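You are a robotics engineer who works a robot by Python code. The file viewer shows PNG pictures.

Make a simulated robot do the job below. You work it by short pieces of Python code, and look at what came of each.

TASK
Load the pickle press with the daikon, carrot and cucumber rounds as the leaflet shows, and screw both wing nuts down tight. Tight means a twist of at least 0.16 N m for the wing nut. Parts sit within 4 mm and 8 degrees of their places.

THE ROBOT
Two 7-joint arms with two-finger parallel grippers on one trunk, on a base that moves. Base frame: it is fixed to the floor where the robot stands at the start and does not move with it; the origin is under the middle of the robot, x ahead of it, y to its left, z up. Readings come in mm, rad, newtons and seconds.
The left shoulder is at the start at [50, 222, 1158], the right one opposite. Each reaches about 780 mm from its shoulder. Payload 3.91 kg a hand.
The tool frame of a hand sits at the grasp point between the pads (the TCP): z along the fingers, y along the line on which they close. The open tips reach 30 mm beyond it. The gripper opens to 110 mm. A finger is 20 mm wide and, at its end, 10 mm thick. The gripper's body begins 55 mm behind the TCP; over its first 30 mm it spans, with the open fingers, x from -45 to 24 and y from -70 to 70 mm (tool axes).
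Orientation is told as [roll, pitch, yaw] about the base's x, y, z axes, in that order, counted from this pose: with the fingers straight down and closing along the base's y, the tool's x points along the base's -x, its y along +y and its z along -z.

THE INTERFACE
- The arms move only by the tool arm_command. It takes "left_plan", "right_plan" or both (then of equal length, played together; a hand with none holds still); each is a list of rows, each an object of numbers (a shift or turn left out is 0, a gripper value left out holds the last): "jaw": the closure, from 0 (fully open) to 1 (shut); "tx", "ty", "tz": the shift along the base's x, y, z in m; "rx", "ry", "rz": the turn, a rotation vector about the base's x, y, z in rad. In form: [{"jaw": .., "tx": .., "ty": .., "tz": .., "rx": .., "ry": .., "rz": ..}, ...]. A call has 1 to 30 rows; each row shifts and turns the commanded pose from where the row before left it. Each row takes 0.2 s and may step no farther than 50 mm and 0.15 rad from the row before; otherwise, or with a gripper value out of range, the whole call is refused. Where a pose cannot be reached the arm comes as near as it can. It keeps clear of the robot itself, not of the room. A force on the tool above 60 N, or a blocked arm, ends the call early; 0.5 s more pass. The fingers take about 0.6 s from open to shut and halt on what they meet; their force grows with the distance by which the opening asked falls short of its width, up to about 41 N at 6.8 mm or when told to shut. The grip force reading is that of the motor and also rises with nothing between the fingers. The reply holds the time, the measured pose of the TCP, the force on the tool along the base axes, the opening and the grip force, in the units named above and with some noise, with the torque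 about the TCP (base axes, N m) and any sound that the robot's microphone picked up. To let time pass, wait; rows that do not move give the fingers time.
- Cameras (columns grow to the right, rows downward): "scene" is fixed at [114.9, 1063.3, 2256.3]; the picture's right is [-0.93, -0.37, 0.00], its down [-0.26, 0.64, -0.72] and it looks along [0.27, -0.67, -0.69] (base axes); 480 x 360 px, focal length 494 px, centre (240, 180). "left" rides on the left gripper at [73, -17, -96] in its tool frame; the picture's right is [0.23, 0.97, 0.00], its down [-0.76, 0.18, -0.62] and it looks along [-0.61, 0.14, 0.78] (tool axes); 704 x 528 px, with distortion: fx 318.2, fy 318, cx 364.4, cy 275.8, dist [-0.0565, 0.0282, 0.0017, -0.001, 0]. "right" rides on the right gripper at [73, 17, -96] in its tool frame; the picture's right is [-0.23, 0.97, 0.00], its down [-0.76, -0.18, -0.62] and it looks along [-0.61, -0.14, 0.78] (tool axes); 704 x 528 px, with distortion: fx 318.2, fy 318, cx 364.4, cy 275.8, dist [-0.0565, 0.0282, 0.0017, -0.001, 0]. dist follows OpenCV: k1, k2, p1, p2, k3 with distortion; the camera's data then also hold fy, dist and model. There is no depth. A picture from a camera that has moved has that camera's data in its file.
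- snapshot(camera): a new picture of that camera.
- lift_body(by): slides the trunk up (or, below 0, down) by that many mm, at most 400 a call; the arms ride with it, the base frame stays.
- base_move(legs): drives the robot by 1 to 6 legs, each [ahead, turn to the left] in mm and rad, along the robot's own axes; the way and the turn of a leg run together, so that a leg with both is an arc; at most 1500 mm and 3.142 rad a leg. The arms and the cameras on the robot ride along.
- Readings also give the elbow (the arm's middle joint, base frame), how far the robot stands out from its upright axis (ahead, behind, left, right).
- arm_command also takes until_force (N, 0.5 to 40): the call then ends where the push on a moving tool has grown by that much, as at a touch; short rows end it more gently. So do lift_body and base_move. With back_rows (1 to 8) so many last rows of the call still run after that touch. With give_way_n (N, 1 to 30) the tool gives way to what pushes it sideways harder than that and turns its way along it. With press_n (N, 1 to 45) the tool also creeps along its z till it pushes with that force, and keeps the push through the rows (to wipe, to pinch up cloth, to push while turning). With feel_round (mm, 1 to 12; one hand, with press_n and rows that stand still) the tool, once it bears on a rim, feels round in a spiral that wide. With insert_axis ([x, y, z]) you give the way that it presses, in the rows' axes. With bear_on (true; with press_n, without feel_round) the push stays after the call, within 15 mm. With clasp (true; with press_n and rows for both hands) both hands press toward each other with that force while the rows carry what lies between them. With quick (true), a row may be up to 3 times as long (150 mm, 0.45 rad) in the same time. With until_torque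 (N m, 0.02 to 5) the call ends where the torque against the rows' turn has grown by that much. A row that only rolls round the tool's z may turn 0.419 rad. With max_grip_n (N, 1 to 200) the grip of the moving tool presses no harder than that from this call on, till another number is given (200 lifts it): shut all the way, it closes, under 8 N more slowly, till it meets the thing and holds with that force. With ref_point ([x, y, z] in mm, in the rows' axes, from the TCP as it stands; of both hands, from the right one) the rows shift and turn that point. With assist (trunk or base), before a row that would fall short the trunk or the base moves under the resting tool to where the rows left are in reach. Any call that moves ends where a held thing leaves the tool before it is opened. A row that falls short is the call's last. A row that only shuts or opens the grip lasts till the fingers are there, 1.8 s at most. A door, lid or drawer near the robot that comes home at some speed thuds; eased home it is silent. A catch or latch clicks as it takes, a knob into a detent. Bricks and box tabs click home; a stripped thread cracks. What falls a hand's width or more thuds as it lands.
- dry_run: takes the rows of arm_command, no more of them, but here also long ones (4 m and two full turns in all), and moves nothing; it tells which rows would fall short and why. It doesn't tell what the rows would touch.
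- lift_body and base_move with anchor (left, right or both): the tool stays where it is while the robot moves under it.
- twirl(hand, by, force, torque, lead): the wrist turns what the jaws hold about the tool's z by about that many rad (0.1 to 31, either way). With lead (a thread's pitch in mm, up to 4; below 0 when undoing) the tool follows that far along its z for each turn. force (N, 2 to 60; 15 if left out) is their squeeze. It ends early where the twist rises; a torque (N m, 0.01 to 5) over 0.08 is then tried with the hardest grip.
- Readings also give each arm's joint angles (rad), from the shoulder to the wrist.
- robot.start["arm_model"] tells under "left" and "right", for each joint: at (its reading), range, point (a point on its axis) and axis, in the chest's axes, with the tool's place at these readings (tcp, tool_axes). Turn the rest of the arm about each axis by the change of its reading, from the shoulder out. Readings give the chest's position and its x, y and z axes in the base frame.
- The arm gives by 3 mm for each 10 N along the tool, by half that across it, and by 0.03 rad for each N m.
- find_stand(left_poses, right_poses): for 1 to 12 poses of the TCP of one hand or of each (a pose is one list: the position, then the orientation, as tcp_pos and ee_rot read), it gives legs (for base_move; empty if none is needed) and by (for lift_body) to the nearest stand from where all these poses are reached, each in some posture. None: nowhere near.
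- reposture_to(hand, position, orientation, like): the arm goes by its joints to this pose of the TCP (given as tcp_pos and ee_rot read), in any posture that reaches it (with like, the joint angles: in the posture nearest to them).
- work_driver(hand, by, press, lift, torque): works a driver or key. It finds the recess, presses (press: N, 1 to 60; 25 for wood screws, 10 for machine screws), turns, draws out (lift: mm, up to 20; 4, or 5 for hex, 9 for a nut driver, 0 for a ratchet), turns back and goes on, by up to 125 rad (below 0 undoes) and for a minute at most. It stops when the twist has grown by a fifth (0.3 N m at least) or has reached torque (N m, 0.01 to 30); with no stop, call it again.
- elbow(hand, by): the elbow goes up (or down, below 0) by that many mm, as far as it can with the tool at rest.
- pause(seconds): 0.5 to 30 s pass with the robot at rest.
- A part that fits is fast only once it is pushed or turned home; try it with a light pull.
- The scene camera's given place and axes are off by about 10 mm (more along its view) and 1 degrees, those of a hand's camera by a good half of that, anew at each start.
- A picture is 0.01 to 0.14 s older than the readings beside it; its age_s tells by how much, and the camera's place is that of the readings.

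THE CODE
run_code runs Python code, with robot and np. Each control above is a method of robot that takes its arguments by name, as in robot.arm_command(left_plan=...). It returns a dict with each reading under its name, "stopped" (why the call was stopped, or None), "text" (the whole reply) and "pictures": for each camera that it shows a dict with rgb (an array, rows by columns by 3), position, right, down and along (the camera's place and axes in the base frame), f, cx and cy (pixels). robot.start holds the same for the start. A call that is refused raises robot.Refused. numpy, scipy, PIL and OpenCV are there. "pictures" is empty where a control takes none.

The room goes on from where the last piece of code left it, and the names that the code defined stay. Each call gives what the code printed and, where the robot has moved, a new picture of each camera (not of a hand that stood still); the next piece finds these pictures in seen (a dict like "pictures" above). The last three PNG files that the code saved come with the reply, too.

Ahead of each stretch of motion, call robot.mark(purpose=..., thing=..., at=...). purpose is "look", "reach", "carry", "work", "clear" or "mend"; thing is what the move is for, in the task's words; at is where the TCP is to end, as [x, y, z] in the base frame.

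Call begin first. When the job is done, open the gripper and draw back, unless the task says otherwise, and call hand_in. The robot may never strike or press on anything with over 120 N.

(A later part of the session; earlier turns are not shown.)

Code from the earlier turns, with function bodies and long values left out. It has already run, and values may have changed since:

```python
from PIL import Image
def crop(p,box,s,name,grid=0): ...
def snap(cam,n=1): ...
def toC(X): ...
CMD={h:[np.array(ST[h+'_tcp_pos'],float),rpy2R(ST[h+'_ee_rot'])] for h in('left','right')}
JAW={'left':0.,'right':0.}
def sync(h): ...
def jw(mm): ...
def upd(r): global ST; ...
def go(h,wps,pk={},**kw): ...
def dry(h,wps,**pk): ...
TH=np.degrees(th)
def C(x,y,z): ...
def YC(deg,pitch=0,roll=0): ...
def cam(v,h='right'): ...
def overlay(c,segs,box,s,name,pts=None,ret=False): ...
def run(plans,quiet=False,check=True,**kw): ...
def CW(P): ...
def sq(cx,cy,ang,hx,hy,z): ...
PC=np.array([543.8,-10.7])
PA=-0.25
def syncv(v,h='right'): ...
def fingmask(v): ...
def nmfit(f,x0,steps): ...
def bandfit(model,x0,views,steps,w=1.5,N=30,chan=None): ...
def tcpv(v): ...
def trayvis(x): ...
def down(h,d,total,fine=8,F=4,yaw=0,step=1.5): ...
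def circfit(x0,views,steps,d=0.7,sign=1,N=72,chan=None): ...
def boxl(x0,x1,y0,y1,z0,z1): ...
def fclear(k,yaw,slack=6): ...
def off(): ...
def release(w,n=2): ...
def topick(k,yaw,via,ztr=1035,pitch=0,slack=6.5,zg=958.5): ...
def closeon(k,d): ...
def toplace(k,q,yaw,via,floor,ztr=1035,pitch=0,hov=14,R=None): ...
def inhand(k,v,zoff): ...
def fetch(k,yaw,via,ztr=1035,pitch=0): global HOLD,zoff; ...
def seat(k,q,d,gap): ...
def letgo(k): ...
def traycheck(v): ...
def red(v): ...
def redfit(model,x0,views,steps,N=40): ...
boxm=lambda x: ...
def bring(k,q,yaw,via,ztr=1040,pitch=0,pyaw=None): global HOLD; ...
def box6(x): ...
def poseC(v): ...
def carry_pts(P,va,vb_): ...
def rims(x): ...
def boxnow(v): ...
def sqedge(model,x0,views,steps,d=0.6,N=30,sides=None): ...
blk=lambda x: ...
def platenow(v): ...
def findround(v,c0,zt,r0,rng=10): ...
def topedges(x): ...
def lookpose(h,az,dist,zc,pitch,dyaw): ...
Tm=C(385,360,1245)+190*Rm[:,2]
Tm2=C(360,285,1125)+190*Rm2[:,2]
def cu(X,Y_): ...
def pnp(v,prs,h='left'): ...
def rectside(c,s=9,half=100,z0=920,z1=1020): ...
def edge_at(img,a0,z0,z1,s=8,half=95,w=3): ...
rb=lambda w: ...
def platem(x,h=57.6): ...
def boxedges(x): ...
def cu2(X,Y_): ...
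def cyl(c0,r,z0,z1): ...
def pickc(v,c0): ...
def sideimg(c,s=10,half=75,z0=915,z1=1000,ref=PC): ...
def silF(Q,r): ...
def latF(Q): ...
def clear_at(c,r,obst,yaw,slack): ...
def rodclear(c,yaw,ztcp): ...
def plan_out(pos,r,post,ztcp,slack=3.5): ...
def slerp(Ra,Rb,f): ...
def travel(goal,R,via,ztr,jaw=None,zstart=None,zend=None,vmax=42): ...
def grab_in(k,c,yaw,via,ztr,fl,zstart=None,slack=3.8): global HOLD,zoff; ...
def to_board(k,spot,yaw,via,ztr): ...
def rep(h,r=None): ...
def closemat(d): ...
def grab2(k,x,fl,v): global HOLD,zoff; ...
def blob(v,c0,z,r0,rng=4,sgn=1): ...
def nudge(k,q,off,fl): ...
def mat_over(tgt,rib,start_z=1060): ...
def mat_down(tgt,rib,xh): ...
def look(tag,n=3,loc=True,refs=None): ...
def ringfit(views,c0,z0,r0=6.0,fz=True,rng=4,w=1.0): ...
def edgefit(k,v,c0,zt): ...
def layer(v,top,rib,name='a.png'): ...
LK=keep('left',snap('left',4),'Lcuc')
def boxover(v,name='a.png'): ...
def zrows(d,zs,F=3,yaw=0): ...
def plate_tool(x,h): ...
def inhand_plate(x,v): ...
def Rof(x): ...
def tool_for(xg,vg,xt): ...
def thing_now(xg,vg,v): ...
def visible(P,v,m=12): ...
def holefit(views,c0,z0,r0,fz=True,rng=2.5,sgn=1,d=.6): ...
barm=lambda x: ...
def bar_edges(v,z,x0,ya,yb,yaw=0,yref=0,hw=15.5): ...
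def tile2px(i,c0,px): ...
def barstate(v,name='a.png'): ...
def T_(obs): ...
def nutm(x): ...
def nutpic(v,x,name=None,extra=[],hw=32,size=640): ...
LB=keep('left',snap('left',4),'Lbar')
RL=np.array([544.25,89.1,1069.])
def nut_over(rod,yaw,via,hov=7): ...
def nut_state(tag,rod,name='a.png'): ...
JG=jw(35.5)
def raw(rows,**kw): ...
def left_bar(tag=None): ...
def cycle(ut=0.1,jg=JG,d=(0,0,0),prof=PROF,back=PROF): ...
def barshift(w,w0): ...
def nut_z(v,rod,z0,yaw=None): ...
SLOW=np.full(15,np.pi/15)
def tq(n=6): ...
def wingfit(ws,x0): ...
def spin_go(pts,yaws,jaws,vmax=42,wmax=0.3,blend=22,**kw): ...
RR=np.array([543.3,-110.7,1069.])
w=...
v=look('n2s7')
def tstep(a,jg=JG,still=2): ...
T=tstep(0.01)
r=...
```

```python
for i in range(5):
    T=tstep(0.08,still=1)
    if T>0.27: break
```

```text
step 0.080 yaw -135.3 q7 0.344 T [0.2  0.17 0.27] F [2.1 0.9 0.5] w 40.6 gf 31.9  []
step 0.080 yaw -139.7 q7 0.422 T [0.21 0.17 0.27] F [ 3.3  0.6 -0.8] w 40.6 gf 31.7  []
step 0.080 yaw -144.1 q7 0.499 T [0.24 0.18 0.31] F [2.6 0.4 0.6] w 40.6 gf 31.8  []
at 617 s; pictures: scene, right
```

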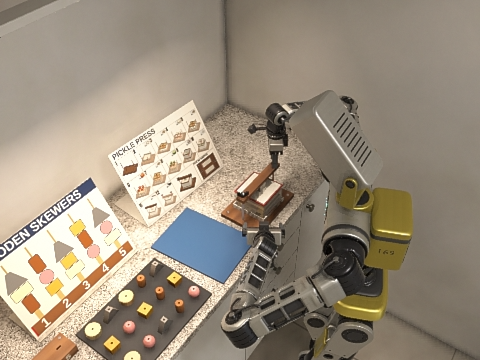

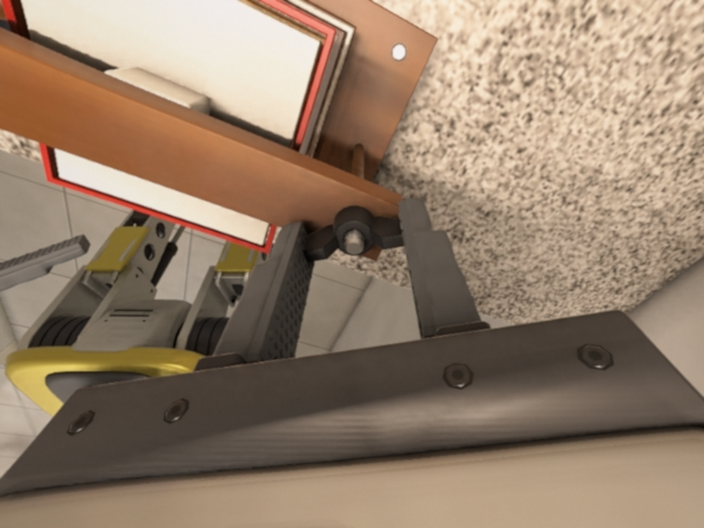

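```python
robot.mark(purpose="clear",thing="wing nut",at=(CMD['right'][0]+[0,0,40]).tolist())
release(50,n=1)
v=look('n2done');syncv(v);VN2=v
robot.mark(purpose="reach",thing="wing nut",at=C(RL[0],RL[1],1084).tolist())
p=toC(CMD['right'][0]);R0_=CMD['right'][1];Rn=YC(-50)
r=go('right',[(C(*p[:2],1125),slerp(R0_,Rn,.08)),(C(544.1,89.0,1127),slerp(R0_,Rn,.95),jw(52)),(C(544.1,89.0,1104),Rn)],pk=dict(blend=15,vmax=40));assert not r['bad']
v=look('n1back');t=tcpv(v);print(t,nut_z(v,RL,1050))
nutpic(v,np.array([544.1,89.0,-50,1048.4,0,0]),'a.png',hw=40,size=800)
w=left_bar('Ln2c');print('bar end, box corner, block:',barshift(w,LB));crop(np.rot90(w['rgb'],2).copy(),(220,170,480,380),4,'b.png')
```

```text
located 226 dT C [ 0.25  0.94 -0.33] dR [0.13 0.02 0.11] res 0.18
right: t=620.9 tcpC=[543.3, 88.2, 1104.6] rotC=[0.1, -0.3, -49.9] FC=[0.5, -0.7, 0.0] TC=[0.01, -0.01, -0.02] w=52.1 gf=0.1 q7=-0.663 elbC=[534.0, -191.0, 1231.0] stop=
located 480 dT C [ 0.31 -0.11 -0.72] dR [-0.08  0.01 -0.17] res 0.37
[ 543.63   88.08 1103.88] (array([1050.4 , 1050.45]), np.float64(1050.42), array([1.23, 0.93]), 0.2507)
bar end, box corner, block: [[0.20999999344348907, 0.10999999940395355], [-0.25, -0.029999999329447746], [0.18000000715255737, -0.25999999046325684]]
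at 621 s; pictures: scene, right, a.png, b.png
```

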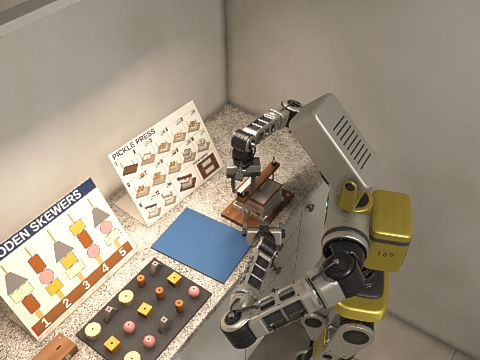

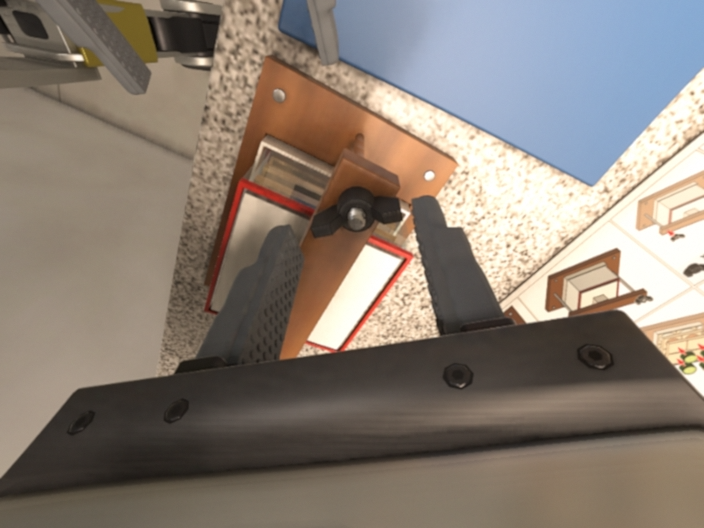

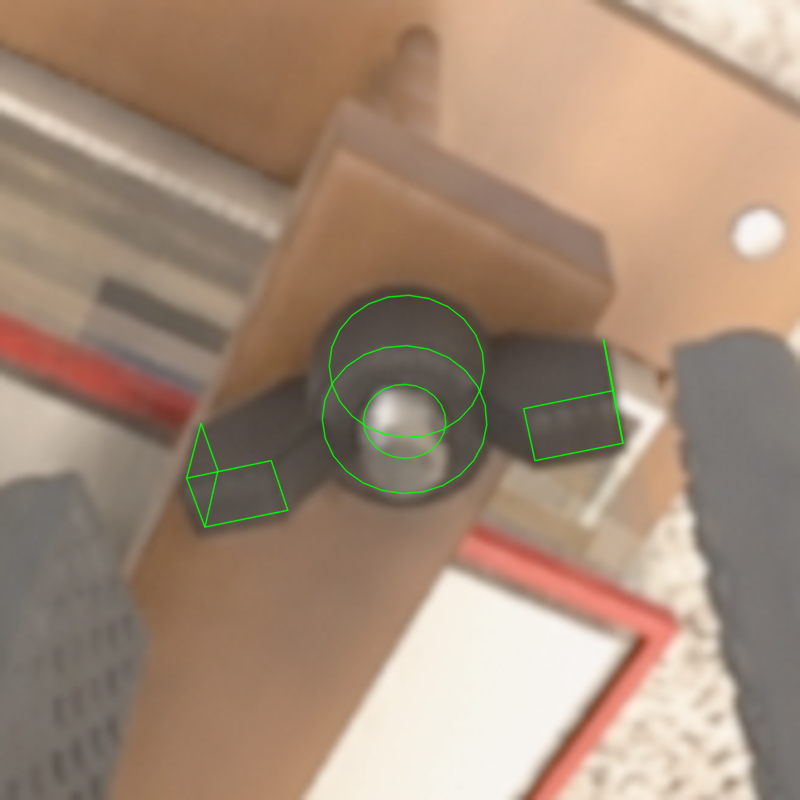

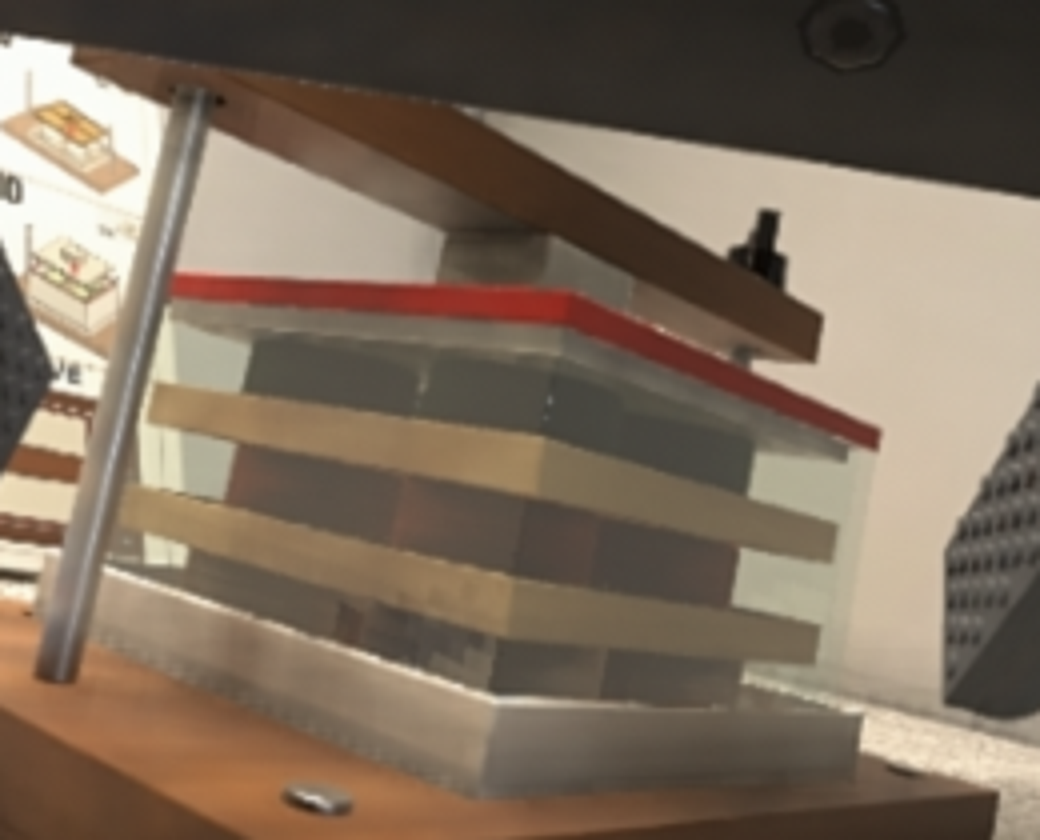

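```python
syncv(v);p,R=CMD['right'];g=C(544.1,88.85,1084.4);Rn=YC(-50)
r=run({'right':[(p+(g-p)*[1,1,.45],Rn,jw(51)),(p+(g-p)*[1,1,.88],Rn,jw(49)),(g,Rn,jw(48))]},quiet=True);assert not r['bad']
robot.mark(purpose="work",thing="wing nut",at=g.tolist())
r=raw([dict(jaw=JG)]+[dict(rz=-0.1)]*7,until_torque=0.24)
for i in range(10):
    T=tstep(0.08,still=1)
    if T>0.275: break
```

```text
right: t=624.2 tcpC=[545.3, 88.7, 1084.6] rotC=[-0.2, 0.2, -90.1] FC=[-1.7, -1.7, 0.1] TC=[-0.13, 0.16, 0.1] w=40.7 gf=32.0 q7=0.026 elbC=[531.0, -196.0, 1227.0] stop=
step 0.080 yaw -94.5 q7 0.103 T [ 0.06 -0.07  0.16] F [-2.6 -2.5 -0.1] w 40.6 gf 32.4  []
step 0.080 yaw -98.8 q7 0.176 T [-0.02 -0.04  0.2 ] F [-2.8 -2.5 -0.2] w 40.6 gf 31.9  []
step 0.080 yaw -103.4 q7 0.257 T [ 0.05 -0.03  0.24] F [-2.4 -2.8 -0.6] w 40.6 gf 32.1  []
step 0.080 yaw -107.9 q7 0.335 T [ 0.01 -0.06  0.29] F [-3.1 -5.   0.4] w 41.1 gf 32.3  []
at 626 s; pictures: scene, right
```

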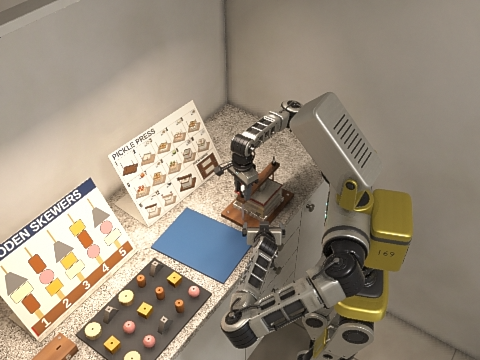

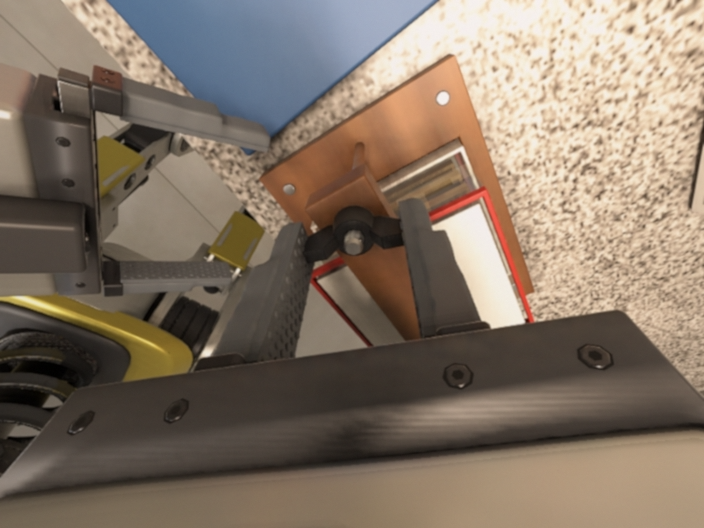

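```python
robot.mark(purpose="clear",thing="wing nut",at=C(545,60,1190).tolist())
release(54,n=1)
v=look('n1done');syncv(v);VN1=v;p=toC(CMD['right'][0])
r=go('right',[(C(*p[:2],1125),None,jw(60)),(C(535,10,1190),YC(-95),0.0)],pk=dict(blend=20,vmax=40));assert not r['bad']
v=look('final',n=4);print(tcpv(v))
segs=[(CW(S),(0,255,0)) for x_ in([544.1,89,-108,1048,0,0],[543.1,-110.3,-144,1048,0,0]) for S in nutm(np.array(x_))[1:]]+[(CW(sq(*PC,PA,h_,h_,1008.1)),(0,0,255)) for h_ in(57.7,63.2)]
overlay(cam(v),segs,(170,0,570,340),2.6,'a.png')
w=left_bar('Lfinal');print('bar end, box corner, block:',barshift(w,LB))
A=[np.array(Image.fromarray(np.rot90(x_['rgb'],2).copy()).crop((225,230,465,370)).resize((1200,700),Image.BICUBIC)) for x_ in(LK,w)]
Image.fromarray(np.vstack(A)).save('b.png')
```

```text
located 530 dT C [-0.66  0.32  0.6 ] dR [-0.07  0.01  0.02] res 0.19
right: t=629.2 tcpC=[534.8, 10.7, 1190.0] rotC=[-0.1, 0.1, -95.7] FC=[-0.0, -0.4, 0.4] TC=[0.02, 0.01, -0.01] w=110.4 gf=0.1 q7=0.017 elbC=[495.0, -261.0, 1282.0] stop=
located 1005 dT C [ 0.06  0.15 -0.54] dR [ 0.04 -0.08  0.08] res 0.21
[ 534.84   10.85 1189.46]
bar end, box corner, block: [[0.14000000059604645, 0.4000000059604645], [-0.46000000834465027, 0.33000001311302185], [0.10999999940395355, 0.15000000596046448]]
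at 629 s; pictures: scene, right, a.png, b.png
```

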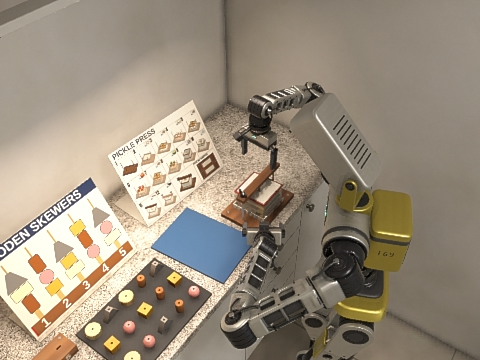

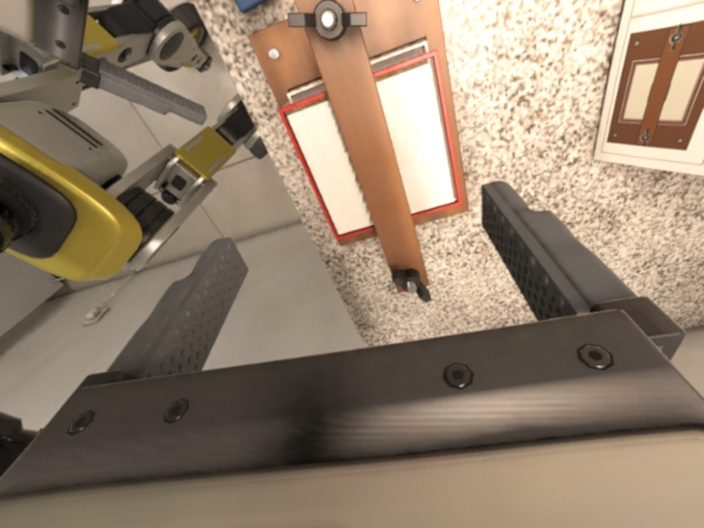

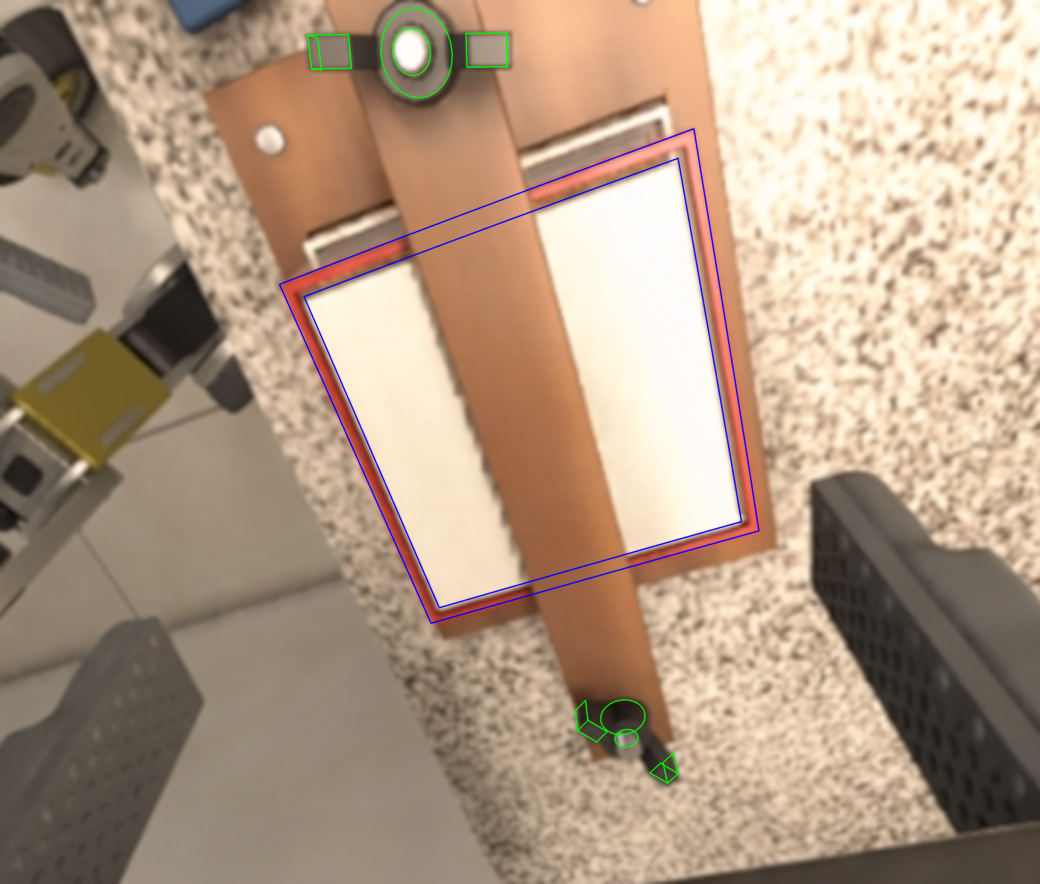

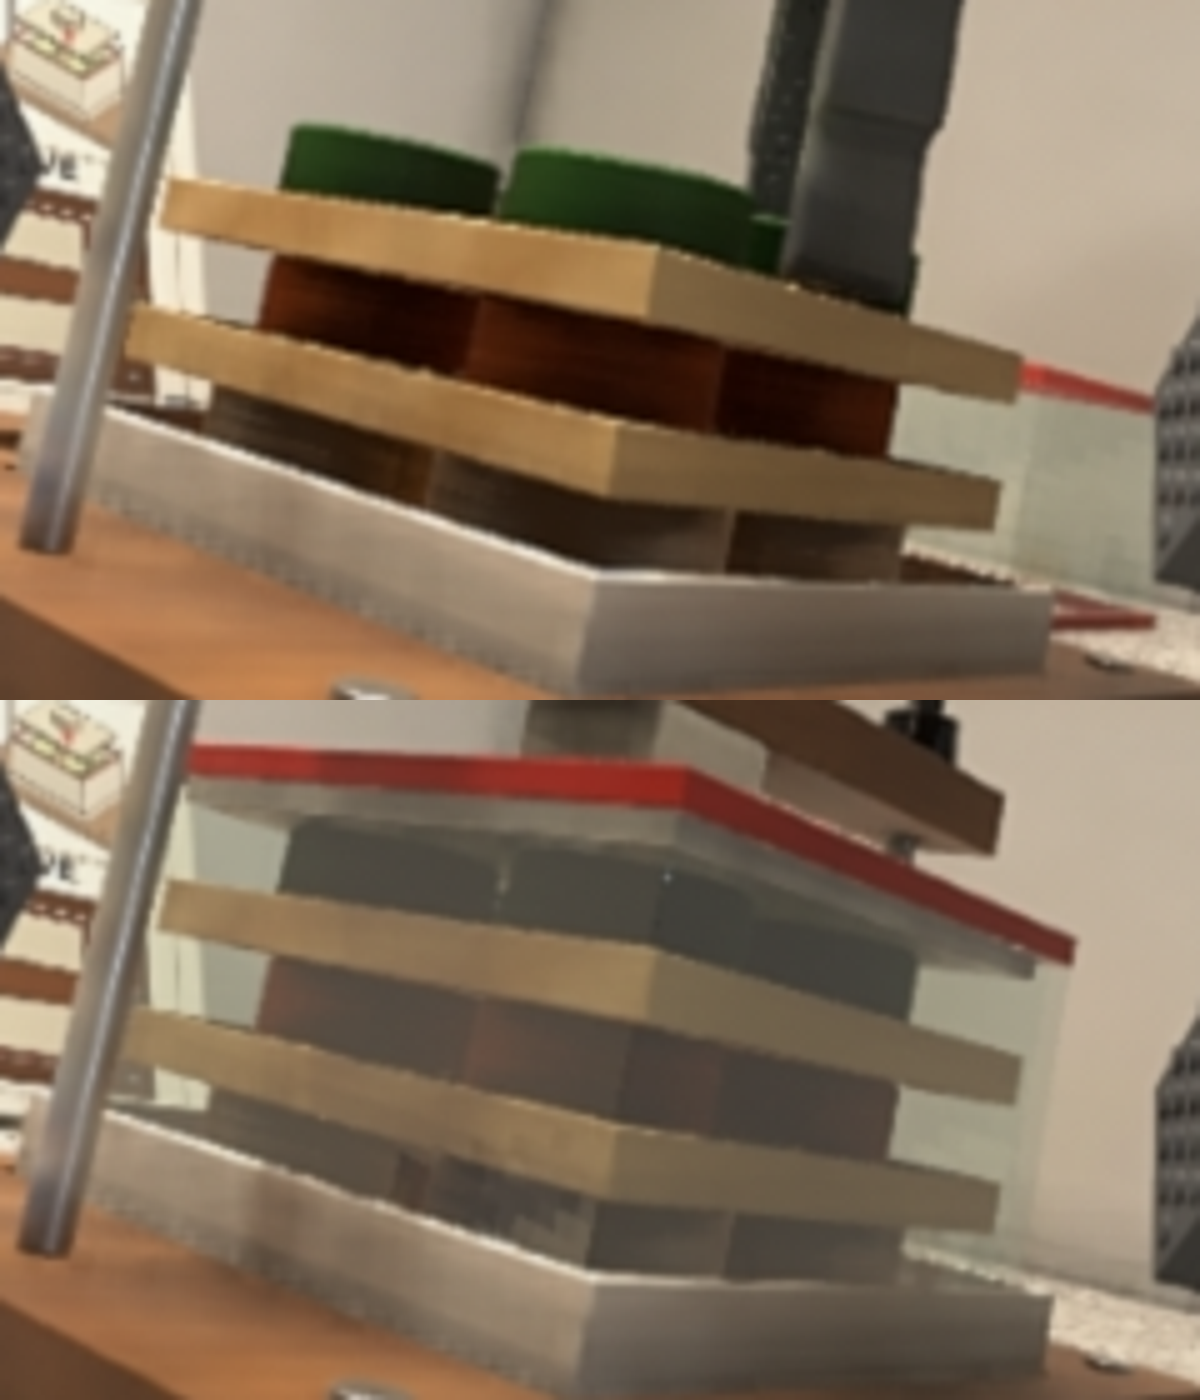

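```python
sync('left');p,R=CMD['left'];print(toC(p),toC(R[:,2]),toC(Tm2),toC(Tm))
goal=p-R[:,2]*90+[0,0,25]
print(toC(goal),dry('left',[(goal,)]))
robot.mark(purpose="clear",thing="pickle press",at=goal.tolist())
r=go('left',[(goal,)],pk=dict(vmax=35))
for c_ in ['scene','left']:
    Image.fromarray(snap(c_,2)['rgb']).save(c_+'.png')
crop(snap('scene',4),(100,110,360,300),4,'a.png')
```

```text
[438.22 121.58 983.2 ] [ 0.48 -0.72 -0.5 ] [ 465.87  179.13 1008.02] [ 476.76  335.41 1080.46]
[ 394.76  186.49 1052.9 ] every row is in reach
left: t=630.6 tcpC=[393.0, 188.5, 1052.9] rotC=[-0.2, -60.2, -55.9] FC=[-0.5, 0.4, -0.7] TC=[-0.01, -0.01, 0.0] w=110.0 gf=0.0 q7=-2.609 elbC=[187.0, 586.0, 1180.0] stop=
at 631 s; pictures: scene, left, scene.png, left.png, a.png
```

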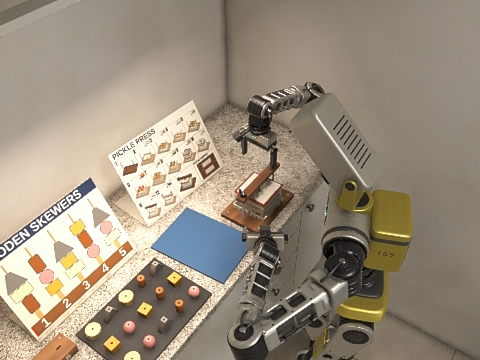

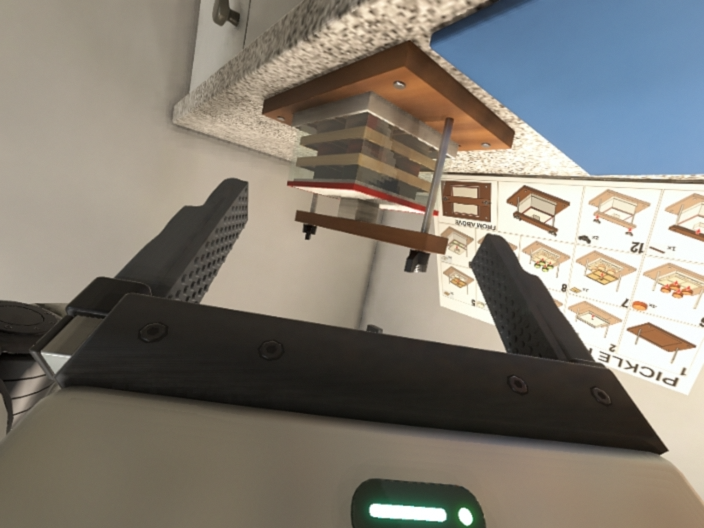

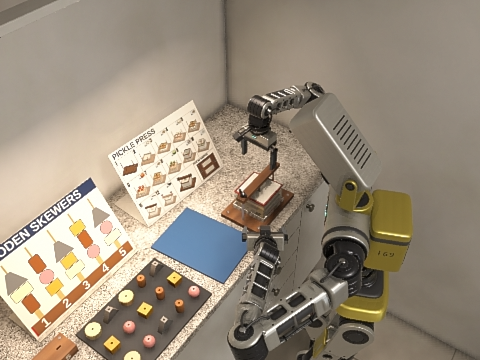

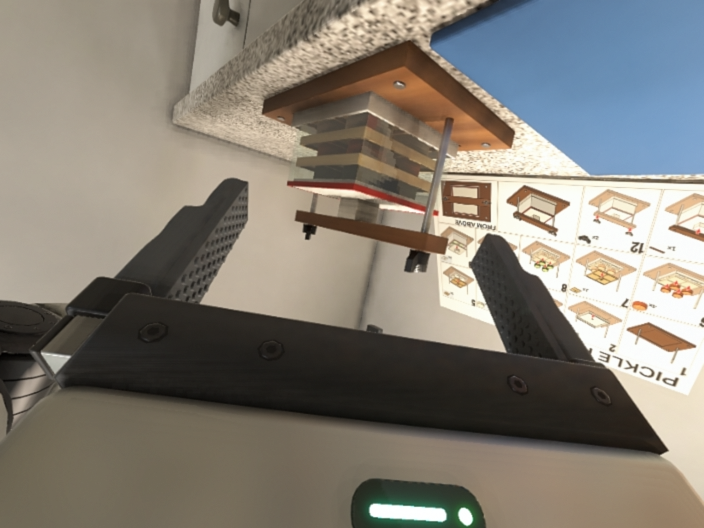

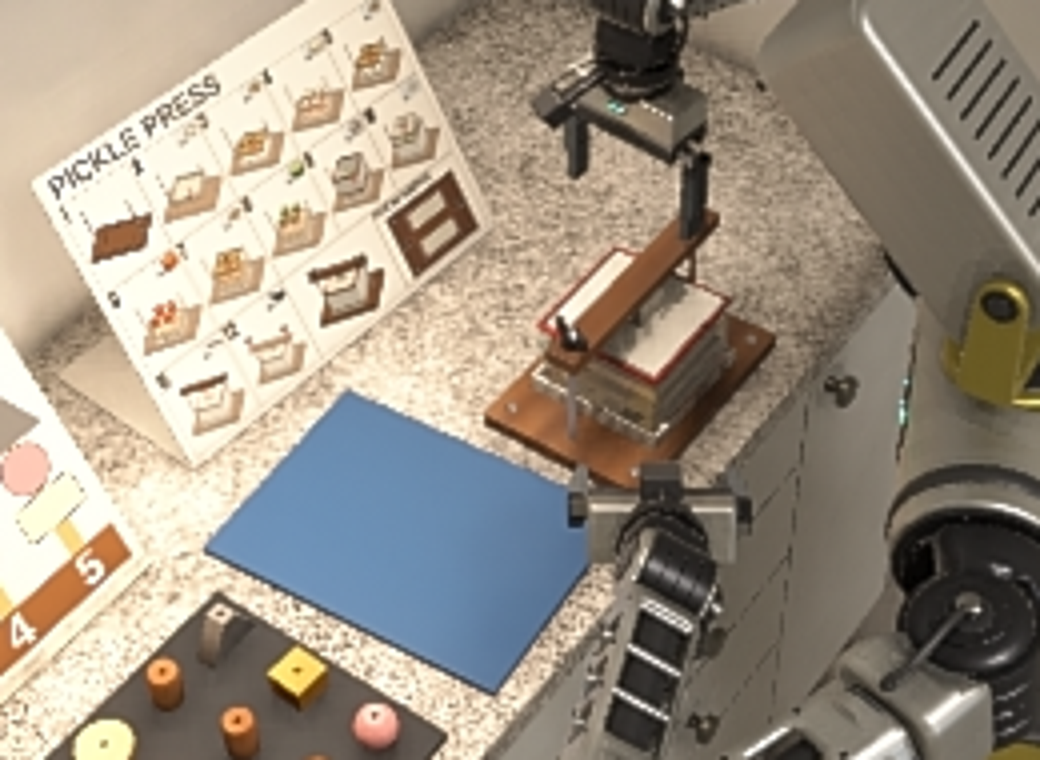

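```python
w=snap('left',6);crop(np.rot90(w['rgb'],2).copy(),(235,240,445,450),5,'a.png')
```

```text
at 631 s; pictures: a.png
```

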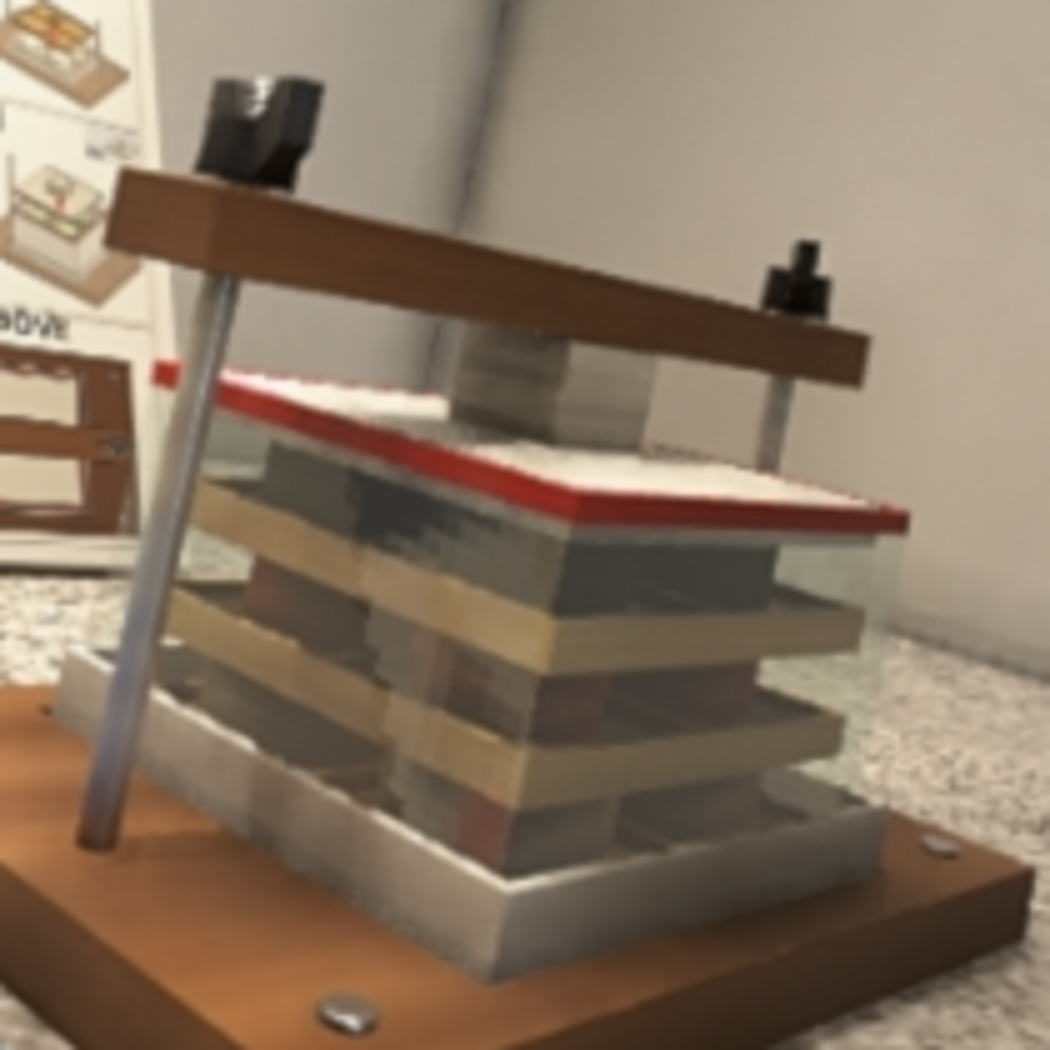

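Request:
hand_in()

```text
Handed in.
```

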